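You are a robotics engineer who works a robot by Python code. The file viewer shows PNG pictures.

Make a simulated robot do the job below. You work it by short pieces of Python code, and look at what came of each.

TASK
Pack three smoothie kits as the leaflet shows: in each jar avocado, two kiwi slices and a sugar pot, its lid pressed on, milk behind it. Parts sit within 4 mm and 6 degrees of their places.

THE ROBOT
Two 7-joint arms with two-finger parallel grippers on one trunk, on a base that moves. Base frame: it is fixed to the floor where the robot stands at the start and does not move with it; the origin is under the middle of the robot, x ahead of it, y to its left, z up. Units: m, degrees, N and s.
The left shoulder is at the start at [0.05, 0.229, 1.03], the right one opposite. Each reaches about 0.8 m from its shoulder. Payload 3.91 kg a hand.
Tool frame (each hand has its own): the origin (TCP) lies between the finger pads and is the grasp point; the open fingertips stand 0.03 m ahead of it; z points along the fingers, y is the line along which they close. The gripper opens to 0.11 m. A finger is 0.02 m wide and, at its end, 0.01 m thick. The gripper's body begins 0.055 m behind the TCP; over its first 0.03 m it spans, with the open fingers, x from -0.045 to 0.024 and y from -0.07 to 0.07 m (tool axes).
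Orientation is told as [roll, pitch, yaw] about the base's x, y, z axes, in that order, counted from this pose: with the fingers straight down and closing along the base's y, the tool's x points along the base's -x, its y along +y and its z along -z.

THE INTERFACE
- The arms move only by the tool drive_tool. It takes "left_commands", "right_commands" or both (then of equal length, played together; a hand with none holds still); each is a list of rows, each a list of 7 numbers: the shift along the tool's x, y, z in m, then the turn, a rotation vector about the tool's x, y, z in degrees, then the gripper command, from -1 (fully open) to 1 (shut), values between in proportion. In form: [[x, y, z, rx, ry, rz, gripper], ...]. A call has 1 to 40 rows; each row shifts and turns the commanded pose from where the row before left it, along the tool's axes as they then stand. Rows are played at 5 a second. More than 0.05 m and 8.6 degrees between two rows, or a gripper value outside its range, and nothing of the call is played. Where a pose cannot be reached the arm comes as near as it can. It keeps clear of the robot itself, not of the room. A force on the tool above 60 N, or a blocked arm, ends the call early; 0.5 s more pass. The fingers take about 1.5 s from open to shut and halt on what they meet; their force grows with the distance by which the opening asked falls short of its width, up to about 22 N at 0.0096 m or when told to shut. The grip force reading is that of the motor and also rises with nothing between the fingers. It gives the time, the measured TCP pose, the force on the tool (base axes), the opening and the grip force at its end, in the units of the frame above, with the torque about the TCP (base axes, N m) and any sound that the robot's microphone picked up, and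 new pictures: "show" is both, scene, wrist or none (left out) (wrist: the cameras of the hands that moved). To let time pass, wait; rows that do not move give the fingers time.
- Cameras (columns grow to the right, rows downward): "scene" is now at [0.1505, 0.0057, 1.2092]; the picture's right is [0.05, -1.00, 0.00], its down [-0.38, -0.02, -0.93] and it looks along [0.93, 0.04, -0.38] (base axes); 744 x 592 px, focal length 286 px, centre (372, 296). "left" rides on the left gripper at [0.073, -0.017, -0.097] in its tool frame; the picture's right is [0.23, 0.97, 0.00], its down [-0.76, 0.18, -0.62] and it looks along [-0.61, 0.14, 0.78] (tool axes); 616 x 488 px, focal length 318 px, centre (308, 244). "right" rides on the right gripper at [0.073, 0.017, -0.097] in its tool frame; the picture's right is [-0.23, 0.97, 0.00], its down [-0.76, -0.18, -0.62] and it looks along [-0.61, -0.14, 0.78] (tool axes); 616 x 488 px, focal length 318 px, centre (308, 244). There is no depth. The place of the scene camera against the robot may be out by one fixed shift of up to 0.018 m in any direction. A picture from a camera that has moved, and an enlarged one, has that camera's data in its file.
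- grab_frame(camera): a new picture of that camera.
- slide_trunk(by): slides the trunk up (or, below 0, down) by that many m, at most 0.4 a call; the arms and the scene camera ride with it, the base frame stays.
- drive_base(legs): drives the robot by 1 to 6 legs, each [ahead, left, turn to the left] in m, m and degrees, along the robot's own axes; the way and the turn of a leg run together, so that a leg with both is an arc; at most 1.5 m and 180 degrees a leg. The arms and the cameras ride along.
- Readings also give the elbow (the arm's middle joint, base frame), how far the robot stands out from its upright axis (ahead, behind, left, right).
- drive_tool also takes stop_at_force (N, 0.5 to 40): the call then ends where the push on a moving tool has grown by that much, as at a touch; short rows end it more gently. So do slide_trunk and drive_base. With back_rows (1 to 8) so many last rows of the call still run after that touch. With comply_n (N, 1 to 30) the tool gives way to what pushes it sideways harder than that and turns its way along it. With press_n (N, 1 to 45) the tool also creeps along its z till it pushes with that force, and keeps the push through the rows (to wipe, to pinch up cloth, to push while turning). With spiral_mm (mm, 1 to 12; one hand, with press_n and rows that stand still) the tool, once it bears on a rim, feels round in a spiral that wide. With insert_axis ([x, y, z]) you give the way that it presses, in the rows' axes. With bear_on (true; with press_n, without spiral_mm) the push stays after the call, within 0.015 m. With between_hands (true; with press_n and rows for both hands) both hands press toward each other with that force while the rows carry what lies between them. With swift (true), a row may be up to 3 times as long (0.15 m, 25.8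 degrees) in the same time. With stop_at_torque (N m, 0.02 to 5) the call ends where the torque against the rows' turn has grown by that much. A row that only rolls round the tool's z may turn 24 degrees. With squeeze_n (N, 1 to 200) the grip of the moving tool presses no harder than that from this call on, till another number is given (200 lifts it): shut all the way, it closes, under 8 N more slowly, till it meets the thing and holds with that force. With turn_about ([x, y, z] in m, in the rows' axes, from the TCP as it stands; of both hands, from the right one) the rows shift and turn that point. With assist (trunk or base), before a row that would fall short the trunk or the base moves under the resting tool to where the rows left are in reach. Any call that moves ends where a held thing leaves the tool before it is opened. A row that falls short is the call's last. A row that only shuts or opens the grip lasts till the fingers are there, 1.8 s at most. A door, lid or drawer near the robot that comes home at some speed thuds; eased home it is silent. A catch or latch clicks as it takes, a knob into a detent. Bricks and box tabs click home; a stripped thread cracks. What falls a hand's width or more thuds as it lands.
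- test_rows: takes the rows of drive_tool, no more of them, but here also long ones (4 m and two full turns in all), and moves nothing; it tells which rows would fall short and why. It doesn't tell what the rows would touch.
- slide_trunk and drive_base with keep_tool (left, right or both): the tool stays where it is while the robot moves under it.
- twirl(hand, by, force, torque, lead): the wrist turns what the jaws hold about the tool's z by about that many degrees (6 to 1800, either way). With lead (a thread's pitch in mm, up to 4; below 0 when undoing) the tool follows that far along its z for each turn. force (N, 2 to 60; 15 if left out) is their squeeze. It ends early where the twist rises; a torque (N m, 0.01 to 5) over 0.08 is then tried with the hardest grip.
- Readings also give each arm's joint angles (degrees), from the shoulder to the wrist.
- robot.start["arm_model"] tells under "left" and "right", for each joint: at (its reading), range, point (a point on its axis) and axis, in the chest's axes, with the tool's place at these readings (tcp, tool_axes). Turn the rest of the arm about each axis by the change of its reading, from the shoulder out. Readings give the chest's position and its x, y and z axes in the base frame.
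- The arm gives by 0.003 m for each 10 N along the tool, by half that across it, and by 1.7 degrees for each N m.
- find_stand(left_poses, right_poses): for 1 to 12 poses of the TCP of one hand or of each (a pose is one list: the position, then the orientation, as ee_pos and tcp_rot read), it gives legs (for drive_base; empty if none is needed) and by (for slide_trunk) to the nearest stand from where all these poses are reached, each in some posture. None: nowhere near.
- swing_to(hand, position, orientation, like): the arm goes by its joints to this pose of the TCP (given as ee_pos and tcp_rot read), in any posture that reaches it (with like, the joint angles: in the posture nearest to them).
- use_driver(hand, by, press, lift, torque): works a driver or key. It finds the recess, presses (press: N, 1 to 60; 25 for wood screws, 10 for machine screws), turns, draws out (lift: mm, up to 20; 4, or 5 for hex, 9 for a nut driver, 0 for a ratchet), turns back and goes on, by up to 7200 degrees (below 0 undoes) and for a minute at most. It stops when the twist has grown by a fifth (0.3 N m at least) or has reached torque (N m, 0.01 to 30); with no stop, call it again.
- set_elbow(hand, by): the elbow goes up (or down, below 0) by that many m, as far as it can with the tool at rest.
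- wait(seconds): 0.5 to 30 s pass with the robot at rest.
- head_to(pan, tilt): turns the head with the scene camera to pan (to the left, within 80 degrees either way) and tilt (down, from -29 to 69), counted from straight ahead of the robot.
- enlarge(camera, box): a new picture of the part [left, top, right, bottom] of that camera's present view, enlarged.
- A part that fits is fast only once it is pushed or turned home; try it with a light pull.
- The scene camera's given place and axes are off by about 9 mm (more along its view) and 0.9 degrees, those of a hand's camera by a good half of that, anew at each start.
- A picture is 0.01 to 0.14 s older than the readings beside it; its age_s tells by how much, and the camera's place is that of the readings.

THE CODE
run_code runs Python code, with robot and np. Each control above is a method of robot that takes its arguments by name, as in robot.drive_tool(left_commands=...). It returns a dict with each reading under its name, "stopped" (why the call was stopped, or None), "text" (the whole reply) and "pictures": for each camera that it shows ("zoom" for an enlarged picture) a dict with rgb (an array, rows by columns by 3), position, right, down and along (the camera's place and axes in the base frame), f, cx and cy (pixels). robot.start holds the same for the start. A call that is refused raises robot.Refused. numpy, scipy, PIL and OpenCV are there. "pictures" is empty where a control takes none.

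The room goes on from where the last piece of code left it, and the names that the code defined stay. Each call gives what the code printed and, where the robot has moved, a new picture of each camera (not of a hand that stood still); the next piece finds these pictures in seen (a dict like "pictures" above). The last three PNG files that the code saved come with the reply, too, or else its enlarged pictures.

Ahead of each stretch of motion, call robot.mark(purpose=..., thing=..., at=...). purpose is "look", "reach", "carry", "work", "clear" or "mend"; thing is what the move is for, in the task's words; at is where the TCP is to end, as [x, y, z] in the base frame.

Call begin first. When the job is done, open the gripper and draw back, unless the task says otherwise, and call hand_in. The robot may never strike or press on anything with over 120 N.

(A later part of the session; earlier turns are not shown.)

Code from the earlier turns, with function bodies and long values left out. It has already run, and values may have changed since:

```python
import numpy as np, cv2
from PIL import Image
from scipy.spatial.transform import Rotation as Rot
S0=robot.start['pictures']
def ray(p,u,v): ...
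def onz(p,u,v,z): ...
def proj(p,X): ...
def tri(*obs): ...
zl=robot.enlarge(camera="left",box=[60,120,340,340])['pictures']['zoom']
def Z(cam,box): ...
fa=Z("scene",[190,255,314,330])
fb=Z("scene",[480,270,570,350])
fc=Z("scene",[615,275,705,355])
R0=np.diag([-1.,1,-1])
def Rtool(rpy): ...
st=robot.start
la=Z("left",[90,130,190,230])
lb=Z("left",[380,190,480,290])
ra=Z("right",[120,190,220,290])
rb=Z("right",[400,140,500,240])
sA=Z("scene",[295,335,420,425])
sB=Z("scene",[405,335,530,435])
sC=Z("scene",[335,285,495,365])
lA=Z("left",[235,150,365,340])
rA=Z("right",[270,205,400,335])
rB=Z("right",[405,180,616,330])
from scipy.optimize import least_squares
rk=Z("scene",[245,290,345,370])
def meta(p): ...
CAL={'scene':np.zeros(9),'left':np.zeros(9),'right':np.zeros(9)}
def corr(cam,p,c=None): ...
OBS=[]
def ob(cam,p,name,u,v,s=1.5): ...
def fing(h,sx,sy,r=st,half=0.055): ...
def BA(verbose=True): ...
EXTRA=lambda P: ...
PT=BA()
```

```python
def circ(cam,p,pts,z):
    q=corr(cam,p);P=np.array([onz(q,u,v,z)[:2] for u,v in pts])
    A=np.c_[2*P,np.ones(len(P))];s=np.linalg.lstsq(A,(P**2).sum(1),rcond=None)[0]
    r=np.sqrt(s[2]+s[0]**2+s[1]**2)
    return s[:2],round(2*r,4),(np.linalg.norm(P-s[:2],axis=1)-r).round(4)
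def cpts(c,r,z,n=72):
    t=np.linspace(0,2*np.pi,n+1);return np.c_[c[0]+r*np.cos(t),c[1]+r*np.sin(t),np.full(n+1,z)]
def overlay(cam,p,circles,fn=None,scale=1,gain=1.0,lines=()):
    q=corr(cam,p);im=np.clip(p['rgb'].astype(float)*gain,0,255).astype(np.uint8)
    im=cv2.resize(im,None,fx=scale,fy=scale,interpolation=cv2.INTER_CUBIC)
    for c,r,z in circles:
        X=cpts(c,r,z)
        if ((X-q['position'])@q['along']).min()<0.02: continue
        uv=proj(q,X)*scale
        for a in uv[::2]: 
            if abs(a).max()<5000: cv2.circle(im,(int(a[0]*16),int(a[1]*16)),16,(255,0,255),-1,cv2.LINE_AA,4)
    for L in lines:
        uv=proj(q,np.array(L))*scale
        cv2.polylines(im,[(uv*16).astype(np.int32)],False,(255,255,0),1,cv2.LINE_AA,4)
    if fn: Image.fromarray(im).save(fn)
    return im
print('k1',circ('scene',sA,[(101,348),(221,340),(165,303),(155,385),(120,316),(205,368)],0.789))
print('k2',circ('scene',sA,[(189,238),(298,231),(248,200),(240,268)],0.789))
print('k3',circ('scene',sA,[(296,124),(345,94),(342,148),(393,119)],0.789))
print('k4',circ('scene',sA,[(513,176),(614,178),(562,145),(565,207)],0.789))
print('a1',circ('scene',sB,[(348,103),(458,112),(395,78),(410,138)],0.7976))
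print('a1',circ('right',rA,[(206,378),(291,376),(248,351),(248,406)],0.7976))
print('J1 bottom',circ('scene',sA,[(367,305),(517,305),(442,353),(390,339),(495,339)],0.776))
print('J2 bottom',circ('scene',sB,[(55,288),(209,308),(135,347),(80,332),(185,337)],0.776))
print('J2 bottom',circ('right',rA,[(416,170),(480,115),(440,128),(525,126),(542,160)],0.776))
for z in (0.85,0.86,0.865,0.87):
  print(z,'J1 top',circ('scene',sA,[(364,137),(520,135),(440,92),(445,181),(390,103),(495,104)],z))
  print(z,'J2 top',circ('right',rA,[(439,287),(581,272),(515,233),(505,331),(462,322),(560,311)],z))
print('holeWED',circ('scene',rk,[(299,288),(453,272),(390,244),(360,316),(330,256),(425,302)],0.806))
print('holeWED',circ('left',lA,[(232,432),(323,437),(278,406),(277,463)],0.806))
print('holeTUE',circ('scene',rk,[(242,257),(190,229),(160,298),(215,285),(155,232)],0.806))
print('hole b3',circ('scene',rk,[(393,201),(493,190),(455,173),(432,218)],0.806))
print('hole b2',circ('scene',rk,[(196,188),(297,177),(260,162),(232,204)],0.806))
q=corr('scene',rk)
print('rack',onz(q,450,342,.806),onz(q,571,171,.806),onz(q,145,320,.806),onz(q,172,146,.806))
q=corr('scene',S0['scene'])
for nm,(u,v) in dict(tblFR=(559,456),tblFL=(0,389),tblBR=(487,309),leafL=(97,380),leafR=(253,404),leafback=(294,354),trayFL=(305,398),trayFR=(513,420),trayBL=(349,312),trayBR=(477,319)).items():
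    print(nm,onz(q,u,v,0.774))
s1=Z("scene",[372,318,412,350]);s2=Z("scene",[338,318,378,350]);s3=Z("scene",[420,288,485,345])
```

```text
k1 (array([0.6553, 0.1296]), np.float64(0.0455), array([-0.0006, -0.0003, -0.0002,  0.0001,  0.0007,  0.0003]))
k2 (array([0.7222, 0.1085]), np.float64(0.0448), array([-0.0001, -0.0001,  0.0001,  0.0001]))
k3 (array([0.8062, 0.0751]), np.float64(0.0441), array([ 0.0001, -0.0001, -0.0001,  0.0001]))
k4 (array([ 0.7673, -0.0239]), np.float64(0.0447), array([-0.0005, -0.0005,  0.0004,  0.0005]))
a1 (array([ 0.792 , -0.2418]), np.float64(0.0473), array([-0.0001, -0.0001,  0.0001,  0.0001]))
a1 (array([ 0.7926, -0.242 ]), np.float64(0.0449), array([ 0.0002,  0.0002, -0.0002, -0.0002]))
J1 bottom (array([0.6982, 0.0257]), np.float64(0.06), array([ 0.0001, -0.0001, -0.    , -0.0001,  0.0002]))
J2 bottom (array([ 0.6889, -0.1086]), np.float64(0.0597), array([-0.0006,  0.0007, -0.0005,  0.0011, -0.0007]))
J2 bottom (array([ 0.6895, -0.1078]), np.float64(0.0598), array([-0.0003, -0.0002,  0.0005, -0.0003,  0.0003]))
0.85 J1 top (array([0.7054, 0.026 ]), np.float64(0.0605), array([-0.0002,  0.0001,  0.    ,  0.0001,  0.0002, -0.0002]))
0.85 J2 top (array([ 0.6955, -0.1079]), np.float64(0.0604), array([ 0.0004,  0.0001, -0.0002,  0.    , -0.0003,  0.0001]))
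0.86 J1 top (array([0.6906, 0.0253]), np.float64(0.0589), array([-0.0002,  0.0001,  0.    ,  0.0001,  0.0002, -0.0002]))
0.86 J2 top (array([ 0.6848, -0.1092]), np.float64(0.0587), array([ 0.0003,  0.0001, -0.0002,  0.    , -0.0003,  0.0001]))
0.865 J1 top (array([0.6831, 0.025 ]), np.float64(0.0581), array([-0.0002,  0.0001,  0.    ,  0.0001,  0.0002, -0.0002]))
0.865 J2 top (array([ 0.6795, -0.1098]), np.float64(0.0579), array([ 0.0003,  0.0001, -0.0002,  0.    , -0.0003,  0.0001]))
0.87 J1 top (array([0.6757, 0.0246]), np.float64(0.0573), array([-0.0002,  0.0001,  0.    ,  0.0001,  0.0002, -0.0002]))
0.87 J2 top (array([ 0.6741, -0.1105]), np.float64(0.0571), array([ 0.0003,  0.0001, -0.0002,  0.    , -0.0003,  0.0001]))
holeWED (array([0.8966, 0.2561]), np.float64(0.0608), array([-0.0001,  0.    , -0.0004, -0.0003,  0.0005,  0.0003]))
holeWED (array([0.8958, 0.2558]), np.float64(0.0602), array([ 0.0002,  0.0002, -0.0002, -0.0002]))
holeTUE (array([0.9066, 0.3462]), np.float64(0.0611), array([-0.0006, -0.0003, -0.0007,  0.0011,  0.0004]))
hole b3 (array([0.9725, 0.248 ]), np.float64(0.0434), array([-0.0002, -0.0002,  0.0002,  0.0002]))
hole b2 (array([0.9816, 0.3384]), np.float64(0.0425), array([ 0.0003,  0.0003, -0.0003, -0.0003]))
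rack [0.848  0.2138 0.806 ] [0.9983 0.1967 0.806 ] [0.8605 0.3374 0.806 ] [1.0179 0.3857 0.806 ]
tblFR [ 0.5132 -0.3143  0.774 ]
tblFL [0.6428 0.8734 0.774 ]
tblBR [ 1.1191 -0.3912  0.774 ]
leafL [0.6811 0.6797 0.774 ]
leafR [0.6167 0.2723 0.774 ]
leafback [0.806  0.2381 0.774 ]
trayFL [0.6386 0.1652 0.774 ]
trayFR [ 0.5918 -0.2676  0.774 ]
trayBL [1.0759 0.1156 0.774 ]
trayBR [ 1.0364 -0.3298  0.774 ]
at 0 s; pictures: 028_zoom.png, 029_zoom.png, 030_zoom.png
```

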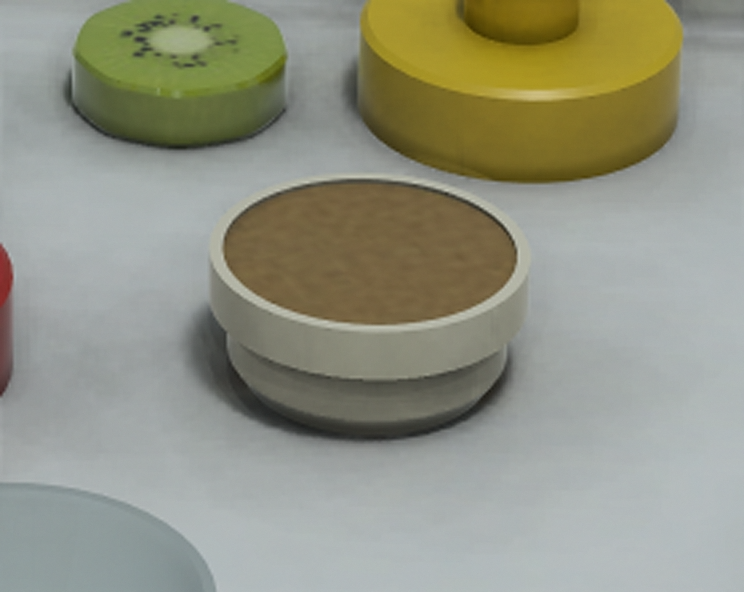

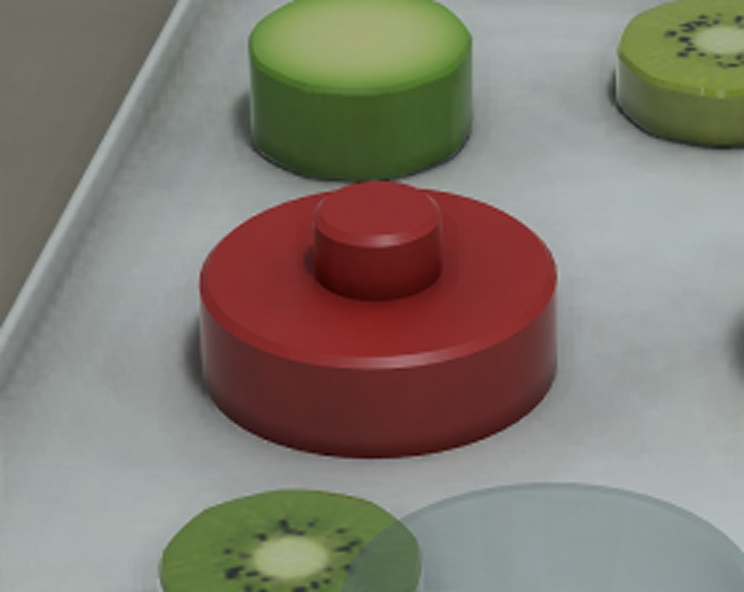

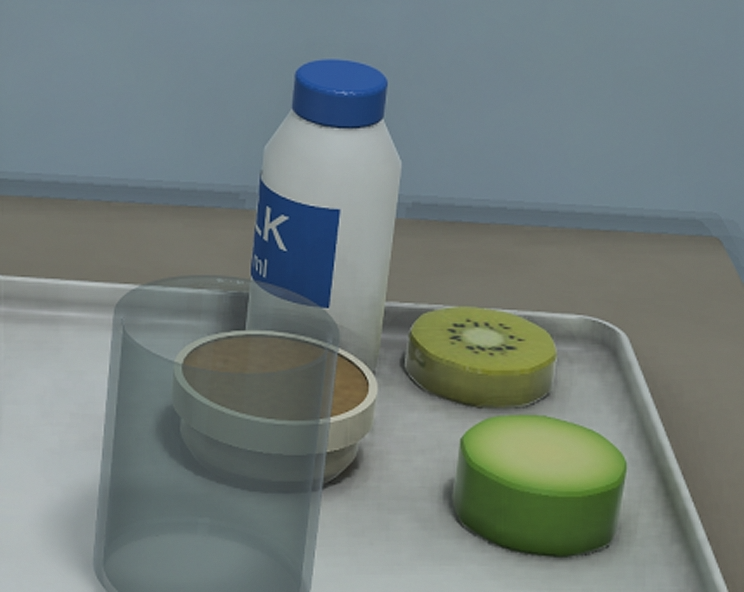

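```python
for z in (0.798,0.80,0.802):
  print('pot top',z,circ('scene',s1,[(209,258),(531,256),(370,174),(375,337),(260,315),(480,315)],z))
print('pot bot',circ('scene',s1,[(245,392),(370,436),(495,388),(300,426),(440,426)],0.776))
print('lid bot',circ('scene',s2,[(201,370),(557,362),(378,457),(260,433),(500,431)],0.776))
print('lid top',circ('scene',s2,[(199,285),(557,277),(378,368),(260,347),(500,345),(270,211),(490,208)],0.795))
print('knob',circ('scene',s2,[(314,215),(441,213),(378,181),(378,247)],0.807))
print('milk cap',circ('scene',sB,[(376,200),(464,209),(415,178),(422,231)],0.875))
print('milk bot',circ('scene',sB,[(487,425),(612,455),(565,486),(515,470)],0.777))
q=corr('scene',sC)
OBJ={}
for n,(u,v,z) in dict(a3=(104,262,.7976),a2=(623,326,.7976),a1=(640,425,.7976),k5=(209,264,.789),k6=(595,275,.789),yel=(309,243,.807),red=(108,314,.807),blu=(443,420,.807),p1=(264,325,.80),p2=(503,292,.80),m3=(532,158,.875),J3=(478,268,.855)).items():
    OBJ[n]=onz(q,u,v,z)
OBJ['p3']=onz(corr('right',rA),278,238,.80)
for n in('k1','k2','k3','k4','m1','m2'):OBJ[n]=PT[n]
OBJ['J1']=np.array([.698,.0257,.855]);OBJ['J2']=np.array([.689,-.108,.855])
print('J3 bot',circ('scene',sC,[(422,378),(520,381),(472,406),(440,399),(503,400)],.776))
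th=np.radians(-6.3);eu=np.array([np.cos(th),np.sin(th)]);ev=np.array([-np.sin(th),np.cos(th)])
u0=np.array([0.5132,-0.3143])@eu;print(u0,np.array([0.5132,-0.3143])@ev)
for n in sorted(OBJ): print(n,OBJ[n],'depth',round(OBJ[n][:2]@eu-u0,3),'v',round(OBJ[n][:2]@ev,3))
for h in('left','right'):
  for n in ('a3','k6','m3','J1'):
    r=robot.find_stand(**{h+'_poses':[[*OBJ[n][:2],0.82,0,0,0]]});print(h,n,r['text'] if r else r)
```

```text
pot top 0.798 (array([ 0.8989, -0.0327]), np.float64(0.0608), array([-0.0007,  0.0002,  0.0002,  0.0002,  0.0006, -0.0006]))
pot top 0.8 (array([ 0.8954, -0.0325]), np.float64(0.0605), array([-0.0007,  0.0002,  0.0002,  0.0002,  0.0006, -0.0006]))
pot top 0.802 (array([ 0.8919, -0.0324]), np.float64(0.0602), array([-0.0007,  0.0002,  0.0002,  0.0002,  0.0006, -0.0006]))
pot bot (array([ 0.8952, -0.0327]), np.float64(0.05), array([-0.0001, -0.0001,  0.0001,  0.0003, -0.0002]))
lid bot (array([0.8932, 0.0667]), np.float64(0.0669), array([ 0.0003, -0.0002,  0.0001, -0.0005,  0.0003]))
lid top (array([0.8918, 0.0665]), np.float64(0.0663), array([ 0.0004, -0.    , -0.0004, -0.0004,  0.0006,  0.0001, -0.0003]))
knob (array([0.8942, 0.0668]), np.float64(0.0243), array([-0.0004, -0.0004,  0.0004,  0.0004]))
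milk cap (array([ 0.6182, -0.1872]), np.float64(0.0286), array([-0.0003, -0.0003,  0.0003,  0.0003]))
milk bot (array([ 0.6155, -0.2446]), np.float64(0.041), array([-0.0002,  0.0002, -0.0005,  0.0005]))
J3 bot (array([ 0.8738, -0.1617]), np.float64(0.0609), array([-0.001 ,  0.0011,  0.0002,  0.0015, -0.0019]))
0.5445902563155137 -0.2560862798476386
J1 [0.698  0.0257 0.855 ] depth 0.146 v 0.102
J2 [ 0.689 -0.108  0.855] depth 0.152 v -0.032
J3 [ 0.8728 -0.1601  0.855 ] depth 0.34 v -0.063
a1 [ 0.7937 -0.2422  0.7976] depth 0.271 v -0.154
a2 [ 0.9067 -0.2638  0.7976] depth 0.386 v -0.163
a3 [0.9854 0.0774 0.7976] depth 0.426 v 0.185
blu [ 0.7805 -0.1287  0.807 ] depth 0.245 v -0.042
k1 [0.6571 0.1302 0.7886] depth 0.094 v 0.202
k2 [0.723  0.109  0.7888] depth 0.162 v 0.188
k3 [0.8066 0.075  0.789 ] depth 0.249 v 0.163
k4 [ 0.7681 -0.0236  0.7889] depth 0.221 v 0.061
k5 [1.0018 0.0033 0.789 ] depth 0.451 v 0.113
k6 [ 0.9943 -0.2694  0.789 ] depth 0.473 v -0.159
m1 [ 0.6181 -0.1873  0.8754] depth 0.09 v -0.118
m2 [ 0.6137 -0.2437  0.8754] depth 0.092 v -0.175
m3 [ 1.0009 -0.2178  0.875 ] depth 0.474 v -0.107
p1 [ 0.8957 -0.0328  0.8   ] depth 0.349 v 0.066
p2 [ 0.9459 -0.1945  0.8   ] depth 0.417 v -0.09
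p3 [ 0.6929 -0.2072  0.8   ] depth 0.167 v -0.13
red [0.894  0.0671 0.807 ] depth 0.337 v 0.165
yel [ 1.0018 -0.0676  0.807 ] depth 0.459 v 0.043
left a3 legs: [[0.225, 0.0, 0.0], [0.0, 0.0, -60.0]]
by: 0.0
left k6 legs: [[0.525, -0.675, 0.0]]
by: 0.0
left m3 legs: [[0.525, -0.675, 0.0]]
by: 0.0
left J1 legs: [[0.225, 0.0, 0.0]]
by: 0.0
right a3 legs: [[0.225, 0.15, 0.0], [0.0, 0.0, 60.0]]
by: 0.0
right k6 legs: [[0.225, -0.15, 0.0], [0.0, 0.0, 60.0]]
by: 0.0
right m3 legs: [[0.225, -0.15, 0.0], [0.0, 0.0, 60.0]]
by: 0.0
right J1 legs: [[0.225, 0.075, 0.0]]
by: 0.0
at 0 s; pictures: scene
```

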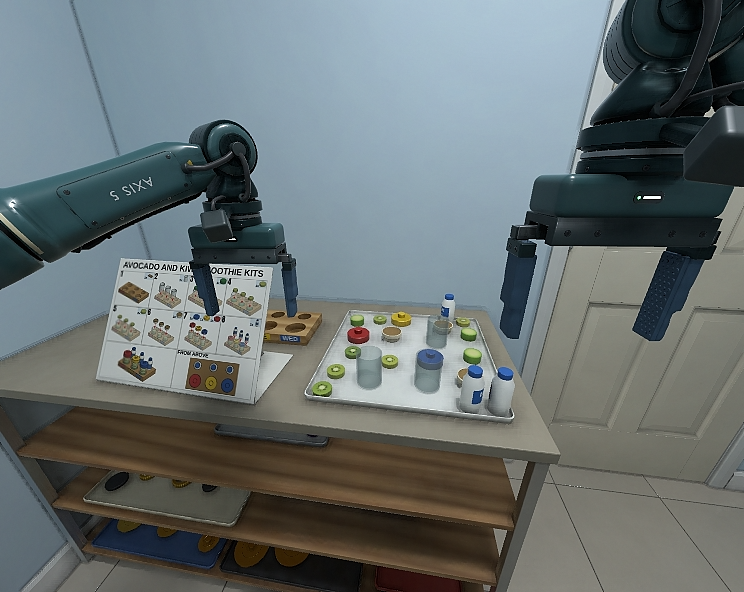

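```python
lf=Z("scene",[170,305,270,400]); lw=Z("scene",[90,250,280,410])
A=tri((corr('scene',lf),417,502),(corr('left',lA),532,133));B=tri((corr('scene',lf),432,403),(corr('left',lA),526,193))
C=tri((corr('scene',lf),394,90),(corr('left',lA),572,435));D=tri((corr('scene',lw),627,569),(corr('left',lA),420,37))
E=tri((corr('scene',lw),41,482),(corr('left',S0['left']),579,258))
for x in(A,B,C,D,E):print(x)
P=np.array([x[0] for x in(A,B,C,D,E)]);c=P.mean(0);n=np.linalg.svd(P-c)[2][2];print(n,(P-c)@n)
def onplane(p,u,v,c,n):
    o,d=ray(p,u,v);return o+d*((c-o)@n)/(d@n)
def tf(X): return np.array([np.array(X[:2])@eu-u0,np.array(X[:2])@ev,*X[2:]])
LEAF=[onplane(corr('scene',lw),u,v,c,n) for u,v in[(41,482),(627,569),(697,65),(133,31)]]
for x in LEAF: print(x,tf(x))
print(robot.test_rows(right_commands=[[-0.2,0,0.1,0,0,0,-1],[-0.3,0,0.1,0,0,0,-1]]))
for poses in ([[*OBJ[n][:2],0.82,0,0,y] for n in('k6','m2','k1','a3')]+[[.916,.436,.89,0,0,y],[.896,.256,.89,0,0,y]] for y in (0,30,60)):
    r=robot.find_stand(right_poses=poses);print(r['text'] if r else r)
```

```text
(array([0.6399, 0.3338, 0.8023]), [0.001, 0.001])
(array([0.6561, 0.3308, 0.8325]), [0.0009, 0.0009])
(array([0.7156, 0.3569, 0.9253]), [0.0007, 0.0007])
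(array([0.6159, 0.2697, 0.7754]), [0.0, 0.0])
(array([0.6834, 0.6859, 0.7707]), [0.0008, 0.0008])
[-0.8591  0.1475  0.4901] [ 0.0008  0.0012 -0.0006 -0.0012 -0.0002]
[0.6836 0.6868 0.771 ] [0.0595 0.7576 0.771 ]
[0.6149 0.2691 0.7764] [0.0371 0.335  0.7764]
[0.7588 0.2449 1.036 ] [0.1828 0.3267 1.036 ]
[0.8292 0.6603 1.0343] [0.2071 0.7473 1.0343]
{'stopped': None, 'text': 'right hand would fall short: row 2 (row 2: joint 7 at its end (1 is at the shoulder); short by 0.252 m and 0.0 degrees; no clear posture reaches the last pose from here; it does with the base 0.3 m ahead and 0.0 to the left; with assist the robot looks for a place from which the rows are in reach)', 'right hand would fall short': 'row 2 (row 2: joint 7 at its end (1 is at the shoulder); short by 0.252 m and 0.0 degrees; no clear posture reaches the last pose from here; it does with the base 0.3 m ahead and 0.0 to the left; with assist the robot looks for a place from which the rows are in reach)', 'pictures': {}}
legs: None
by: None
legs: None
by: None
legs: None
by: None
at 0 s; pictures: scene, 040_zoom.png, 041_zoom.png
```

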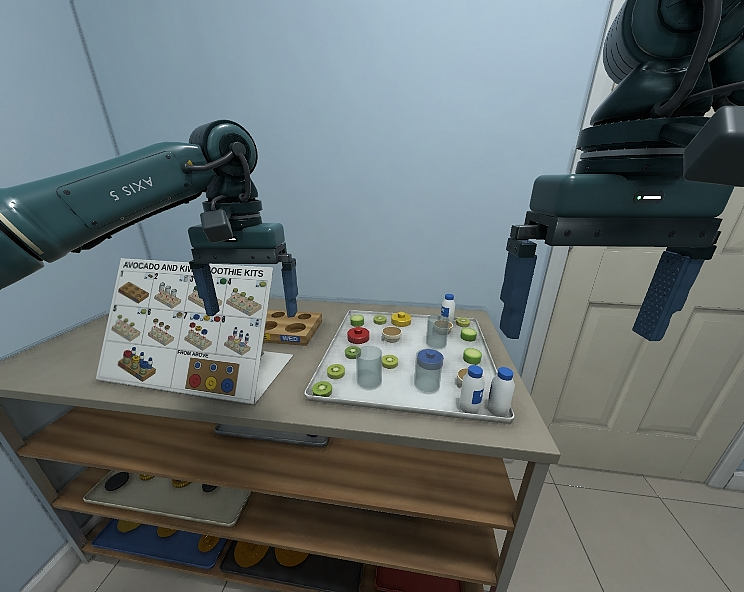

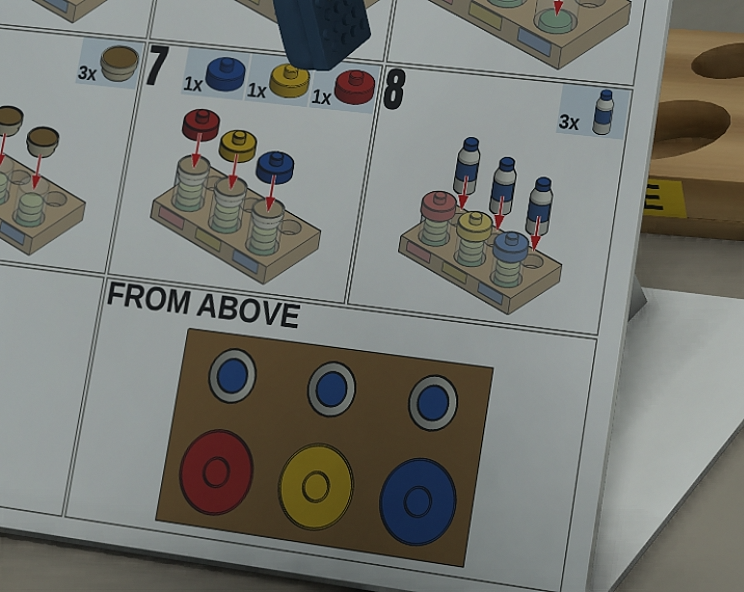

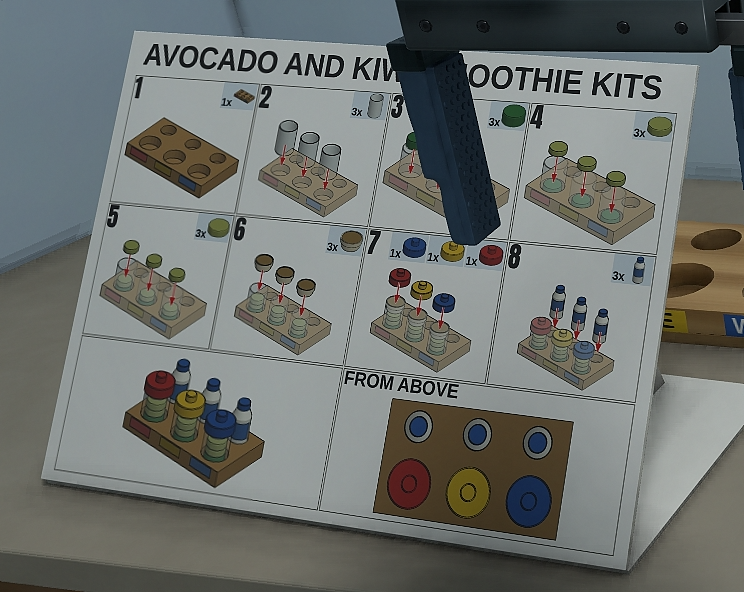

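```python
def fromtf(d,v): return eu*(d+u0)+ev*v
for v in (-0.1,0.1,0.2,0.3,0.4,0.5):
  for d in (0.36,0.44,0.48,0.51,0.54,0.57):
    P=fromtf(d,v)
    r=robot.find_stand(right_poses=[[*P,0.86,0,0,20]])
    L=r.get('legs')
    if L: print(v,d,L,r.get('by'),'gap',round(-tf([L[0][0],L[0][1]-0.005])[0],3))
    else: print(v,d,L)
```

```text
-0.1 0.36 [[0.225, 0.0, 0.0], [0.0, 0.0, 30.0]] 0.0 gap 0.32
-0.1 0.44 [[0.225, -0.15, 0.0], [0.0, 0.0, 60.0]] 0.0 gap 0.304
-0.1 0.48 [[0.225, -0.15, 0.0], [0.0, 0.0, 60.0]] 0.0 gap 0.304
-0.1 0.51 [[0.6, -0.675, 0.0], [0.0, 0.0, 90.0]] 0.0 gap -0.126
-0.1 0.54 [[0.6, -0.675, 0.0], [0.0, 0.0, 90.0]] 0.0 gap -0.126
-0.1 0.57 [[0.6, -0.675, 0.0], [0.0, 0.0, 90.0]] 0.0 gap -0.126
0.1 0.36 [[0.225, 0.0, 0.0], [0.0, 0.0, 60.0]] 0.0 gap 0.32
0.1 0.44 [[0.225, 0.075, 0.0], [0.0, 0.0, 60.0]] 0.0 gap 0.329
0.1 0.48 [[0.225, -0.075, 0.0], [0.0, 0.0, 90.0]] 0.0 gap 0.312
0.1 0.51 None
0.1 0.54 None
0.1 0.57 None
0.2 0.36 [[0.225, 0.075, 0.0], [0.0, 0.0, 60.0]] 0.0 gap 0.329
0.2 0.44 [[0.225, 0.15, 0.0], [0.0, 0.0, 60.0]] 0.0 gap 0.337
0.2 0.48 None
0.2 0.51 None
0.2 0.54 None
0.2 0.57 None
0.3 0.36 [[0.225, 0.225, 0.0], [0.0, 0.0, 60.0]] 0.0 gap 0.345
0.3 0.44 [[0.225, 0.225, 0.0], [0.0, 0.0, 60.0]] 0.0 gap 0.345
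0.3 0.48 None
0.3 0.51 None
0.3 0.54 None
0.3 0.57 None
0.4 0.36 [[0.225, 0.3, 0.0], [0.0, 0.0, 60.0]] 0.0 gap 0.353
0.4 0.44 [[0.225, 0.3, 0.0], [0.0, 0.0, 60.0]] 0.0 gap 0.353
0.4 0.48 None
0.4 0.51 None
0.4 0.54 None
0.4 0.57 None
0.5 0.36 [[0.225, 0.45, 0.0], [0.0, 0.0, 60.0]] 0.0 gap 0.37
0.5 0.44 None
0.5 0.48 None
0.5 0.51 None
0.5 0.54 None
0.5 0.57 None
at 0 s; pictures: scene
```

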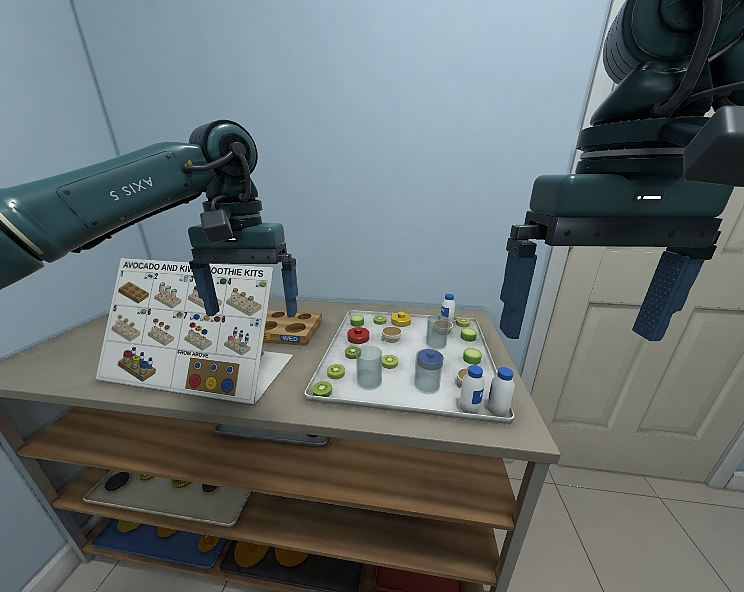

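```python
robot.mark(purpose="look",thing="floor between base and table",at=[0.3776,-0.1756,1.1243])
r=robot.head_to(pan=-10,tilt=62);print(r['text'])
H1=r['pictures']['scene']
```

```text
time_s: 1.5
left_ee_pos: [0.5302, 0.1943, 1.063]
left_tcp_rot: [-0.1, -0.1, 0.1]
left_wrist_force: [0.2, 0.3, 0.5]
left_torque: [0.01, 0.0, -0.02]
left_grip_width: 0.1101
left_finger_force: 0.0
left_joint angles: [113.5, 29.2, -87.3, 67.2, -75.9, 110.7, -138.8]
left_elbow: [0.3078, 0.3635, 1.1444]
right_ee_pos: [0.3776, -0.1756, 1.1243]
right_tcp_rot: [0.0, 0.0, -0.1]
right_wrist_force: [0.6, -0.7, -0.3]
right_torque: [0.01, -0.03, 0.03]
right_grip_width: 0.1102
right_finger_force: 0.2
right_joint angles: [125.1, 39.9, -82.1, 96.4, -57.1, 115.2, -114.0]
right_elbow: [0.2523, -0.4127, 1.1775]
trunk travel left (down, up): [-0.25, 0.253]
robot x, y, heading: [-0.0001, -0.0049, 0.1]
stands out: [0.578, 0.295, 0.426, 0.478]
chest position: [-0.0005, 0.0003, 1.0304]
chest axes: [[1.0, 0.0, 0.0], [0.0, 1.0, 0.0], [0.0, 0.0, 1.0]]
head pan, tilt: [-10.0, 62.0]
at 1 s; pictures: scene
```

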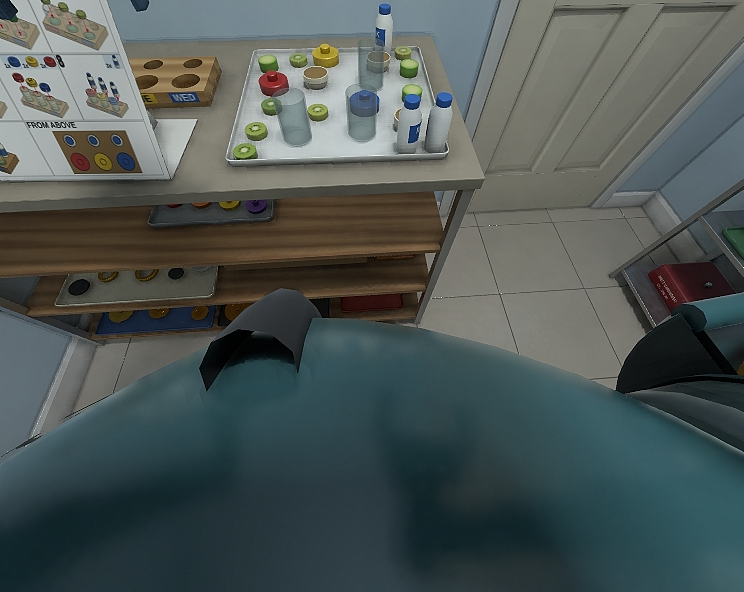

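```python
hA=Z("scene",[220,35,345,170]); hB=Z("scene",[335,0,465,170]); hC=Z("scene",[120,45,240,185])
```

```text
at 1 s; pictures: 086_zoom.png, 087_zoom.png, 088_zoom.png
```

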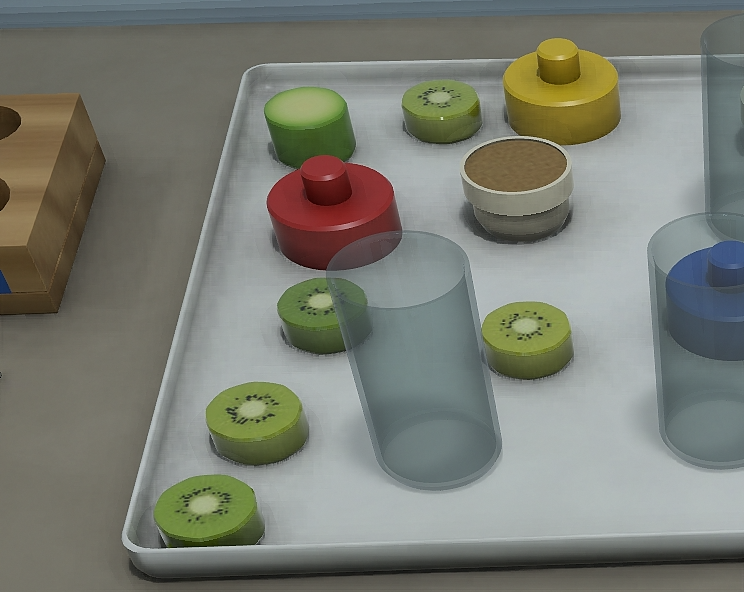

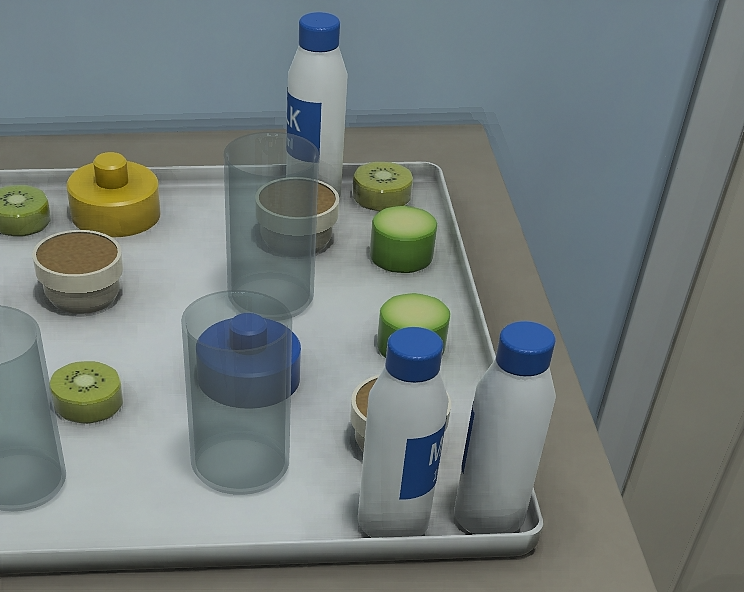

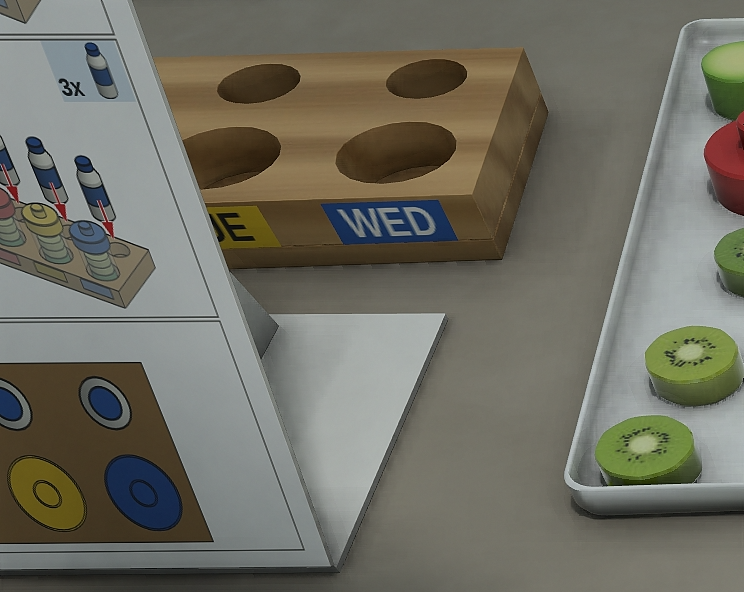

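```python
for n,l in dict(k1=[(hA,204,505)],k2=[(hA,253,409)],k3=[(hA,320,301)],k4=[(hA,525,326)],redk=[(hA,323,167)],bluk=[(hB,248,322)],m1=[(hB,414,343)],m2=[(hB,527,337)],a1=[(hB,414,312)],
  leafb=[(hC,445,314)],rackFRb=[(hC,501,259)],rackFRt=[(hC,472,194)],wedBR=[(hC,457,240)],wedBL=[(hC,343,244)]).items():
    for p,u,v in l: ob('scene',p,n,u,v,2)
PT=BA()
AM=st['arm_model']
def fk(h,q):
    m=AM[h];T=np.eye(4);pts=[];axs=[]
    for i in range(7):
        a=np.array(m['axis'][i]);a=a/np.linalg.norm(a);p=np.array(m['point'][i])
        pts.append(T[:3,:3]@p+T[:3,3]);axs.append(T[:3,:3]@a)
        Ri=Rot.from_rotvec(a*np.radians(q[i]-m['at'][i])).as_matrix();Ti=np.eye(4);Ti[:3,:3]=Ri;Ti[:3,3]=p-Ri@p
        T=T@Ti
    return T[:3,:3]@np.array(m['tcp'])+T[:3,3],T[:3,:3]@np.array(m['tool_axes']).T,np.array(pts),np.array(axs)
def Rz(a): return Rot.from_euler('z',a,degrees=True).as_matrix()
def ik(h,stand,P,R,q0,wq=0.0):
    # stand: x,y,heading,chest z ; damped least squares from q0
    c=np.array([stand[0],stand[1],stand[3]]);Rb=Rz(stand[2]);Pc=Rb.T@(np.array(P)-c);Rc=Rb.T@R
    q=np.array(q0,float);rg=np.array(AM[h]['range'])
    for it in range(80):
        p,Rt,pts,axs=fk(h,q);e=np.r_[Pc-p,0.3*Rot.from_matrix(Rc@Rt.T).as_rotvec()]
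        if np.linalg.norm(e)<1e-4:break
        J=np.vstack([np.cross(axs,p-pts).T,0.3*axs.T])
        dq=np.degrees(J.T@np.linalg.solve(J@J.T+1e-4*np.eye(6),e));dq*=min(1,8/np.abs(dq).max())
        q=np.clip(q+dq,rg[:,0],rg[:,1])
    return q,np.linalg.norm(e),(Rb@pts.T).T+c
def segd(a,b,c,d):
    s=np.linspace(0,1,30)[:,None];A=a+(b-a)*s;B=c+(d-c)*s
    return np.linalg.norm(A[:,None]-B[None],axis=2).min()
def leafd(pts): return min(segd(pts[i],pts[j],LEAF[k],LEAF[2]) for i,j in((1,3),(3,5)) for k in(1,3))
HJ=[np.array(x) for x in([.9162,.4362],[.9063,.3461],[.8963,.256])];HM=[np.array(x) for x in([.9912,.4286],[.9816,.3384],[.9722,.248])]
def Ryaw(y,pitch=0): return Rz(y)@Rot.from_euler('y',-pitch,degrees=True).as_matrix()@R0
for hd in (50,60,70):
  for vs in (0.12,0.16):
    a=np.radians(hd);su=.05*np.cos(a)+.229*np.sin(a);sv=.05*np.sin(a)-.229*np.cos(a)
    b=fromtf(-0.305,vs-sv);stand=[*b,hd-6.3,1.08];print('stand',np.round(stand,3))
    q=st['right_joint angles'];q,_,_=ik('right',stand,[.8,0,.95],Ryaw(0),q)
    for n,P in [(n,[*OBJ[n][:2],.82]) for n in('k6','m3','a2','m2','k1')]+[('JM',[*HJ[0],.87]),('JW',[*HJ[2],.87]),('MM',[*HM[0],.87])]:
        S=b+su*eu+sv*ev;y=np.degrees(np.arctan2(P[1]-S[1],P[0]-S[0]))
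        qq,e,pts=ik('right',stand,P,Ryaw(y),q);print('  ',n,round(y),qq.round(0),round(e,4),'elb',tf(pts[3]).round(2),'leaf',round(leafd(pts),3))
```

```text
scene [ 1.8829 -2.0846 -7.7558] [-0.6069  0.6316  0.3259] [ 4.1151 -3.5176 10.5922]
left [ 7.408  -1.1558  8.692 ] [ 0.0113  0.4907 -0.0341] [ 0.  0. -0.]
right [ 4.1748 -2.6906  2.1436] [-0.1697  0.2011 -0.037 ] [0. 0. 0.]
a1 [ 0.7935 -0.2423  0.7959]
bluk [ 0.7781 -0.1295  0.8071]
k1 [0.6575 0.1306 0.7879]
k2 [0.7235 0.1092 0.7881]
k3 [0.807  0.0756 0.7883]
k4 [ 0.7684 -0.0235  0.7881]
leafb [0.802 0.239 0.774]
m1 [ 0.6199 -0.1877  0.8732]
m2 [ 0.6154 -0.2445  0.8732]
rackFRb [0.8516 0.2155 0.7721]
rackFRt [0.8496 0.2144 0.8046]
redk [0.8929 0.067  0.8071]
wedBL [0.8557 0.2904 0.7843]
wedBR [0.8515 0.2324 0.7832]
stand [ 0.263  0.201 43.7    1.08 ]
   k6 -32 [  72.   76. -144.    5.  -18.   79. -172.] 0.0411 elb [ 0.18 -0.02  1.05] leaf 0.309
   m3 -28 [  83.   74. -145.   11.  -29.   78. -172.] 0.0373 elb [0.19 0.01 1.04] leaf 0.293
   a2 -37 [ 117.  108. -115.   53.  -97.   86. -153.] 0.0001 elb [ 0.09 -0.12  1.04] leaf 0.338
   m2 -64 [  65.  147. -111.  117.  -81.   52. -120.] 0.0763 elb [-0.1  -0.18  1.18] leaf 0.338
   k1 17 [ 104.   97. -123.  144. -107.   81. -103.] 0.0111 elb [ 0.13 -0.09  1.06] leaf 0.139
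   JM 39 [  93.   24. -104.   40.  -78.   84. -160.] 0.0 elb [0.17 0.27 1.09] leaf 0.051
   JW 23 [ 101.   61. -110.   85.  -84.   81. -137.] 0.0 elb [0.21 0.08 1.11] leaf 0.122
   MM 34 [  89.   13. -103.    6.  -76.   85. -172.] 0.0344 elb [0.15 0.31 1.07] leaf 0.036
stand [ 0.268  0.241 43.7    1.08 ]
   k6 -35 [  75.   80. -147.    9.  -17.   76. -172.] 0.0562 elb [0.17 0.01 1.04] leaf 0.279
   m3 -31 [  71.   75. -144.    3.  -17.   80. -172.] 0.0396 elb [0.18 0.03 1.05] leaf 0.27
   a2 -40 [ 122.  106. -117.   41.  -98.   86. -159.] 0.0 elb [ 0.1  -0.08  1.03] leaf 0.313
   m2 -67 [  98.  147.  -99.  114. -100.   86. -122.] 0.1725 elb [-0.11 -0.15  1.04] leaf 0.315
   k1 6 [ 109.  112. -126.  144. -109.   86. -103.] 0.029 elb [ 0.07 -0.1   1.04] leaf 0.138
   JM 36 [  96.   34. -107.   55.  -78.   81. -153.] 0.0 elb [0.19 0.26 1.1 ] leaf 0.068
   JW 19 [ 105.   68. -113.   90.  -84.   81. -134.] 0.0001 elb [0.2  0.08 1.11] leaf 0.12
   MM 31 [  89.   17. -104.   10.  -76.   86. -172.] 0.0373 elb [0.14 0.36 1.07] leaf 0.03
stand [ 0.259  0.164 53.7    1.08 ]
   k6 -33 [ 170.   98. -147.    9. -117.   84. -172.] 0.0331 elb [ 0.19 -0.03  1.04] leaf 0.305
   m3 -28 [ 133.   96. -146.   25.  -79.   81. -167.] 0.0001 elb [ 0.18 -0.04  1.05] leaf 0.311
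   a2 -37 [ 119.  123. -102.   59. -109.   92. -152.] 0.0 elb [ 0.09 -0.13  1.  ] leaf 0.328
   m2 -66 [ 133.  147.  -73.  139. -112.  115. -125.] 0.3813 elb [-0.02 -0.13  0.91] leaf 0.328
   k1 19 [ 112.  110. -130.  144. -110.   87. -103.] 0.0323 elb [ 0.14 -0.1   1.03] leaf 0.133
   JM 40 [  95.   36. -109.   47.  -76.   82. -157.] 0.0 elb [0.19 0.26 1.1 ] leaf 0.066
   JW 24 [ 107.   72. -115.   89.  -85.   81. -135.] 0.0 elb [0.22 0.07 1.1 ] leaf 0.125
   MM 35 [  89.   24. -107.   10.  -73.   85. -169.] 0.0409 elb [0.14 0.33 1.07] leaf 0.029
stand [ 0.264  0.204 53.7    1.08 ]
   k6 -36 [ 148.   98. -143.    9.  -96.   81. -172.] 0.041 elb [0.19 0.01 1.05] leaf 0.274
   m3 -32 [ 170.   99. -147.   11. -118.   85. -172.] 0.036 elb [0.19 0.01 1.04] leaf 0.27
   a2 -41 [ 117.  121. -100.   49. -109.   91. -157.] 0.0 elb [ 0.09 -0.09  1.01] leaf 0.303
   m2 -69 [ 135.  147.  -66.  131. -115.  115. -130.] 0.3888 elb [-0.01 -0.09  0.91] leaf 0.304
   k1 7 [ 112.  125. -127.  144. -112.   92. -104.] 0.0509 elb [ 0.07 -0.1   1.01] leaf 0.137
   JM 37 [  97.   45. -109.   60.  -79.   81. -150.] 0.0 elb [0.21 0.26 1.1 ] leaf 0.079
   JW 19 [ 108.   80. -114.   94.  -87.   83. -132.] 0.0 elb [0.22 0.07 1.09] leaf 0.123
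   MM 32 [  91.   33. -106.   23.  -75.   85. -169.] 0.0001 elb [0.19 0.32 1.08] leaf 0.046
stand [ 0.255  0.124 63.7    1.08 ]
   k6 -33 [ 122.  103. -119.    8.  -93.   83. -172.] 0.0216 elb [ 0.2  -0.02  1.04] leaf 0.3
   m3 -29 [ 120.  111. -107.   33. -105.   87. -164.] 0.0 elb [ 0.18 -0.06  1.03] leaf 0.312
   a2 -38 [ 114.  134.  -94.   62. -110.   94. -150.] 0.0 elb [ 0.09 -0.13  1.  ] leaf 0.322
   m2 -67 [ 143.  147.  -30.  142.  -84.  115. -124.] 0.54 elb [ 0.04 -0.1   0.89] leaf 0.322
   k1 20 [ 112.  121. -127.  144. -111.   90. -104.] 0.0438 elb [ 0.14 -0.1   1.02] leaf 0.131
   JM 40 [  95.   47. -107.   50.  -79.   82. -155.] 0.0 elb [0.21 0.26 1.1 ] leaf 0.07
   JW 24 [ 107.   83. -112.   91.  -88.   84. -133.] 0.0 elb [0.23 0.07 1.09] leaf 0.126
   MM 35 [  89.   34. -105.   11.  -75.   86. -170.] 0.0357 elb [0.15 0.33 1.07] leaf 0.03
stand [ 0.259  0.164 63.7    1.08 ]
   k6 -37 [ 107.  106. -122.    9.  -75.   81. -170.] 0.0418 elb [0.2  0.01 1.05] leaf 0.267
   m3 -32 [ 127.  103. -113.    9. -104.   84. -172.] 0.0188 elb [0.2  0.02 1.04] leaf 0.263
   a2 -41 [ 112.  132.  -92.   52. -111.   92. -155.] 0.0 elb [ 0.09 -0.09  1.01] leaf 0.297
   m2 -70 [ 140.  147.  -33.  134.  -96.  115. -129.] 0.5233 elb [ 0.03 -0.06  0.89] leaf 0.296
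   k1 8 [ 112.  137. -125.  144. -114.   96. -105.] 0.0628 elb [ 0.07 -0.1   0.99] leaf 0.137
   JM 37 [  98.   56. -108.   63.  -81.   82. -148.] 0.0001 elb [0.22 0.25 1.1 ] leaf 0.083
   JW 20 [ 108.   91. -111.   96.  -91.   87. -131.] 0.0 elb [0.22 0.07 1.08] leaf 0.124
   MM 32 [  93.   46. -106.   31.  -77.   84. -165.] 0.0001 elb [0.2  0.3  1.08] leaf 0.057
at 1 s; pictures: none, as the robot has not moved
```

```python
p0_,R0_,pts0,ax0=fk('right',np.zeros(7));print(p0_,R0_,pts0,ax0,sep='\n')
```

```text
[ 0.05   -0.2289 -0.8   ]
[[-1.     -0.0001  0.0001]
 [-0.0001  1.     -0.    ]
 [-0.0001 -0.     -1.    ]]
[[ 0.05   -0.1646  0.    ]
 [ 0.05   -0.229   0.    ]
 [ 0.05   -0.229  -0.093 ]
 [ 0.07   -0.229  -0.31  ]
 [ 0.05   -0.229  -0.406 ]
 [ 0.05   -0.229  -0.61  ]
 [ 0.05   -0.229  -0.665 ]]
[[ 0.     -1.      0.    ]
 [-1.      0.     -0.    ]
 [ 0.0001  0.0001 -1.    ]
 [ 0.0001 -1.     -0.0001]
 [ 0.      0.     -1.    ]
 [ 0.0001 -1.     -0.    ]
 [ 0.0001 -0.     -1.    ]]
at 1 s; pictures: none, as the robot has not moved
```

```python
Sh=np.array([.05,-.229,0]);E0=np.array([.02,0,-.31]);F0=np.array([-.02,0,-.30])
RG=np.array(AM['right']['range'])
q4s=np.linspace(8,150,600);W0s=E0+Rot.from_rotvec(np.outer(np.radians(q4s),[0,-1,0])).apply(F0);D4=np.linalg.norm(W0s,axis=1)
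PH=np.radians(np.arange(-180,180,5.))
def ikall(stand,P,R):
    c=np.array([stand[0],stand[1],stand[3]]);Rb=Rz(stand[2]);Pc=Rb.T@(np.array(P)-c);Rc=Rb.T@R
    W=Pc-0.19*Rc[:,2]-Sh;d=np.linalg.norm(W)
    if d>D4[0] or d<D4[-1]: return None
    q4=np.interp(-d,-D4,q4s);R4=Rot.from_rotvec([0,-np.radians(q4),0]);W0=E0+R4.apply(F0)
    Rs=Rot.from_rotvec(np.outer(PH,W/d))*Rot.align_vectors([W],[W0])[0]
    e=-Rs.as_euler('YXZ',degrees=True);e2=np.c_[e[:,0]+180,180-e[:,1],e[:,2]+180];e2=(e2+180)%360-180
    w=-((Rs*R4).inv()*Rot.from_matrix(Rc@R0.T)).as_euler('ZYZ',degrees=True);w=np.c_[w[:,0]+180,-w[:,1],w[:,2]+180];w=(w+180)%360-180
    Q=np.vstack([np.c_[e,np.full(len(e),q4),w],np.c_[e2,np.full(len(e),q4),w]])
    El=(Rs.apply(E0)+Sh)@Rb.T+c;El=np.vstack([El,El])
    return Q,El,Rb@Sh+c,Rb@(W+Sh)+c
LP=np.vstack([LEAF[2]+(LEAF[k]-LEAF[2])*np.linspace(0,1,25)[:,None] for k in(1,3)])
def ptseg(P,A,B):
    AB=B-A;t=np.clip(((P[None]-A[:,None])*AB[:,None]).sum(2)/(AB**2).sum(1)[:,None],0,1)
    return np.linalg.norm(A[:,None]+t[...,None]*AB[:,None]-P[None],axis=2).min(1)
def score(stand,P,R=R0,use7=False,full=False):
    o=ikall(stand,P,R)
    if o is None: return -99
    Q,El,S,W=o;n=7 if use7 else 6
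    m=np.minimum(Q-RG[:,0],RG[:,1]-Q);m[:,3]=np.minimum(Q[:,3]-12,144-Q[:,3]);m=m[:,:n].min(1)
    ld=np.minimum(ptseg(LP,El,np.tile(W,(len(El),1))),ptseg(LP,El,np.tile(S,(len(El),1))))
    s=np.minimum(np.minimum(m,(ld-0.07)*600),(El[:,2]-0.97)*600)
    i=s.argmax()
    return (s[i],Q[i],El[i],ld[i]) if full else s[i]
def mkstand(hd,vb,z,gap=0.305): return [*fromtf(-gap,vb),hd-6.3,z]
TG={n:[*OBJ[n][:2],.86 if n[0]=='J' else .88 if n[0]=='m' else .812] for n in sorted(OBJ)}
for i in range(3): TG['H%d'%i]=[*HJ[i],.87];TG['U%d'%i]=[*HJ[i],.97];TG['M%d'%i]=[*HM[i],.89]
print('          ',' '.join('%3s'%n for n in TG))
for hd in (30,45,60,75):
  for z in (1.08,1.16):
    for vb in (0.0,0.1,0.2,0.3,0.4):
        s=mkstand(hd,vb,z);print('%2d %.2f %.1f'%(hd,z,vb),' '.join('%3d'%x if x>0 else '  .' for x in [score(s,P) for P in TG.values()]))
```

```text
J1  J2  J3  a1  a2  a3 blu  k1  k2  k3  k4  k5  k6  m1  m2  m3  p1  p2  p3 red yel  H0  U0  M0  H1  U1  M1  H2  U2  M2
30 1.08 0.0  37  22  35  37  38   .  39  39  38  39  38   .   .   3   2   .  38  34  21  21   .   .   .   .   .   .   .   .   .   .
30 1.08 0.1  24  16  33  38  38   .  36  31  39  38  38   .   .   3   6   .  39  38  21  38   .   .   .   .   .   .   .   .   .   .
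30 1.08 0.2  16  16  31  48  37  17  39  17  28  39  32   4   .  10  18   .  37  31  28  39   .   .   .   .   .   .   .  21  28   .
30 1.08 0.3  14  24  39  46   .  31  46   7  20  36  33  14   .  24  34   .  38   5  40  37   .   .   .   .   7  28   .  23  29  27
30 1.08 0.4  19  37  37  37   .  32  43   5  19  40  41   .   .  43  48   .  37   .  41  38   .   8  27   .  12  27  12  20  27  32
30 1.16 0.0  41  26  40  46  44   .  44  38  41  43  44   .   .   6   5   .  36  24  27   .   .   .   .   .   .   .   .   .   .   .
30 1.16 0.1  28  19  42  48  41   .  44  37  41  44  44   .   .   6   9   .  44  28  27  41   .   .   .   .   .   .   .   .   .   .
30 1.16 0.2  20  20  43  40  27   .  45  23  34  44  38   .   .  13  20   .  45  20  34  44   .   .   .   .   .   .   .  22  34   .
30 1.16 0.3  18  27  42  54   .  19  52  14  26  45  39   .   .  27  37   .  47   .  38  45   .   .   .   .  14  33   .  26  35  23
30 1.16 0.4  23  36  33  28   .  20  49  13  26  46  46   .   .  40  42   .  48   .  40  47   .  14  33   .  19  34  24  24  32  39
45 1.08 0.0  24  10  32  35  36   .  31  36  37  39  34   .  27   .   .  30  39  37  12  38  21   .   .   .   .   .   .   .   .   .
45 1.08 0.1  12   7  43  38  47  32  29  18  27  37  26  31  16   .   4  27  37  38  16  39  34   .   .   .   .   .   .  26  26   .
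45 1.08 0.2   6  11  41  41  46  37  33   5  15  32  23  37   .  10  19   5  39  38  26  37  36   .   .   .  12  27   .  30  26  31
45 1.08 0.3   7  22  43  41  15  38  38   .  11  29  27  38   .  26  38   .  46  24  42  47  28  11  27   .  18  27  25  27  23  32
45 1.08 0.4  16  38  42  34   .  37  42   0  13  33  36  28   .  42  39   .  42   .  50  45   .  16  27  17  17  23  24  26  33  30
45 1.16 0.0  28  14  41  40  49   .  37  41  42  44  40   .  14   .   .  26  45  47  18  44   .   .   .   .   .   .   .   .   .   .
45 1.16 0.1  16  11  50  42  53  21  35  24  33  45  32  20   .   1   7  22  48  46  22  46  24   .   .   .   .   .   .  27  32   .
45 1.16 0.2  10  15  46  38  38  38  39  12  22  38  29  31   .  13  22   .  50  37  32  48  26   .   .   .  18  32   .  31  34  32
45 1.16 0.3  12  26  42  40   .  44  35   6  18  35  33  30   .  29  41   .  53   7  37  50  15  18  33   .  24  32  33  30  31  38
45 1.16 0.4  20  42  37  24   .  40  37   8  20  39  32  15   .  50  47   .  49   .  41  52   .  22  32  30  22  32  35  24  35  38
60 1.08 0.0  12   2  38  31  41  35  23  22  29  36  23  38  39   .   .  41  36  47   8  39  38   .   .   .   .   .   .  27  25   .
60 1.08 0.1   2   3  44  39  41  38  24   6  15  29  18  38  25   .   8  36  45  40  16  35  39   .   .   .  12  26   .  33  26  31
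60 1.08 0.2   0  12  48  49  44  39  32   .   7  24  19  47   .  15  26  13  34  39  30  44  46  10  25   .  22  26  31  32  30  30
60 1.08 0.3   7  26  45  47   .  46  46   .   6  25  27  46   .  35  34   .  37  20  47  32  34  18  24  16  25  31  30  31  32  38
60 1.08 0.4  20  33  34  14   .  41  35   0  13  28  35  32   .  27  28   .  32   .  18  34   .  25  31  25  27  32  37  26  31  40
60 1.16 0.0  16   7  43  33  45  25  29  28  35  46  30  29  30   .   .  40  49  55  15  47  35   .   .   .   .   .   .  24  30   .
60 1.16 0.1   7   7  38  33  42  45  30  13  22  35  24  41   9   3  11  32  52  48  22  48  41   .   .   .  17  32   .  34  31  31
60 1.16 0.2   5  16  37  39  36  50  33   4  14  30  25  44   .  18  28   2  42  39  36  50  38  18  33   .  27  31  34  34  30  38
60 1.16 0.3  11  30  42  44   .  53  41   2  13  31  33  39   .  37  44   .  37   .  46  41  23  25  32  32  28  27  38  35  40  38
60 1.16 0.4  24  49  28   .   .  46  46   8  20  33  40  21   .   9  39   .  41   .  48  36   .  25  29  33  32  40  36  33  35  47
75 1.08 0.0   4   .  42  32  46  39  21  11  18  31  17  47  38   .   0  44  37  41  10  47  46   .   .   .   3  13   .  33  27  25
75 1.08 0.1   .   5  48  44  47  46  26   .   7  23  16  43  14   7  17  32  38  47  22  35  39   2  20   .  22  26  29  34  31  28
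75 1.08 0.2   1  18  43  43  31  36  38   .   3  21  21  36   .  25  10   .  44  39  39  36  42  16  26  16  30  32  28  33  32  39
75 1.08 0.3  12  26  27  37   .  32  27   .   8  26  32  37   .  28  29   .  31   .  39  32  26  28  32  30  29  32  40  27  35  39
75 1.08 0.4  21   3   .   .   .  34   8   7  17  23  18  21   .  31  17   .  17   .  29  29   .  27  32  34  26  36  39  28  37  43
75 1.16 0.0   8   4  37  38  38  44  27  17  25  37  24  43  28   .   4  40  44  40  17  41  45   .   .   .   5  19   .  34  32  20
75 1.16 0.1   3  10  44  44  43  54  32   5  14  29  22  49   .  10  20  28  35  44  28  43  45   9  25   .  28  31  25  35  37  39
75 1.16 0.2   6  22  50  32  19  45  42   0  11  28  27  45   .  28  17   .  35  30  45  33  37  26  29  29  29  39  39  37  38  48
75 1.16 0.3  16  39  46  31   .  41  48   3  15  32  38  36   .  38  38   .  42   .  45  36  12  27  39  33  34  37  47  33  36  39
75 1.16 0.4  32  36   .   .   .  42  35  14  25  35  32   .   .  30  14   .  27   .  22  40   .  31  37  47  31  36  38  34  35  39
at 1 s; pictures: none, as the robot has not moved
```

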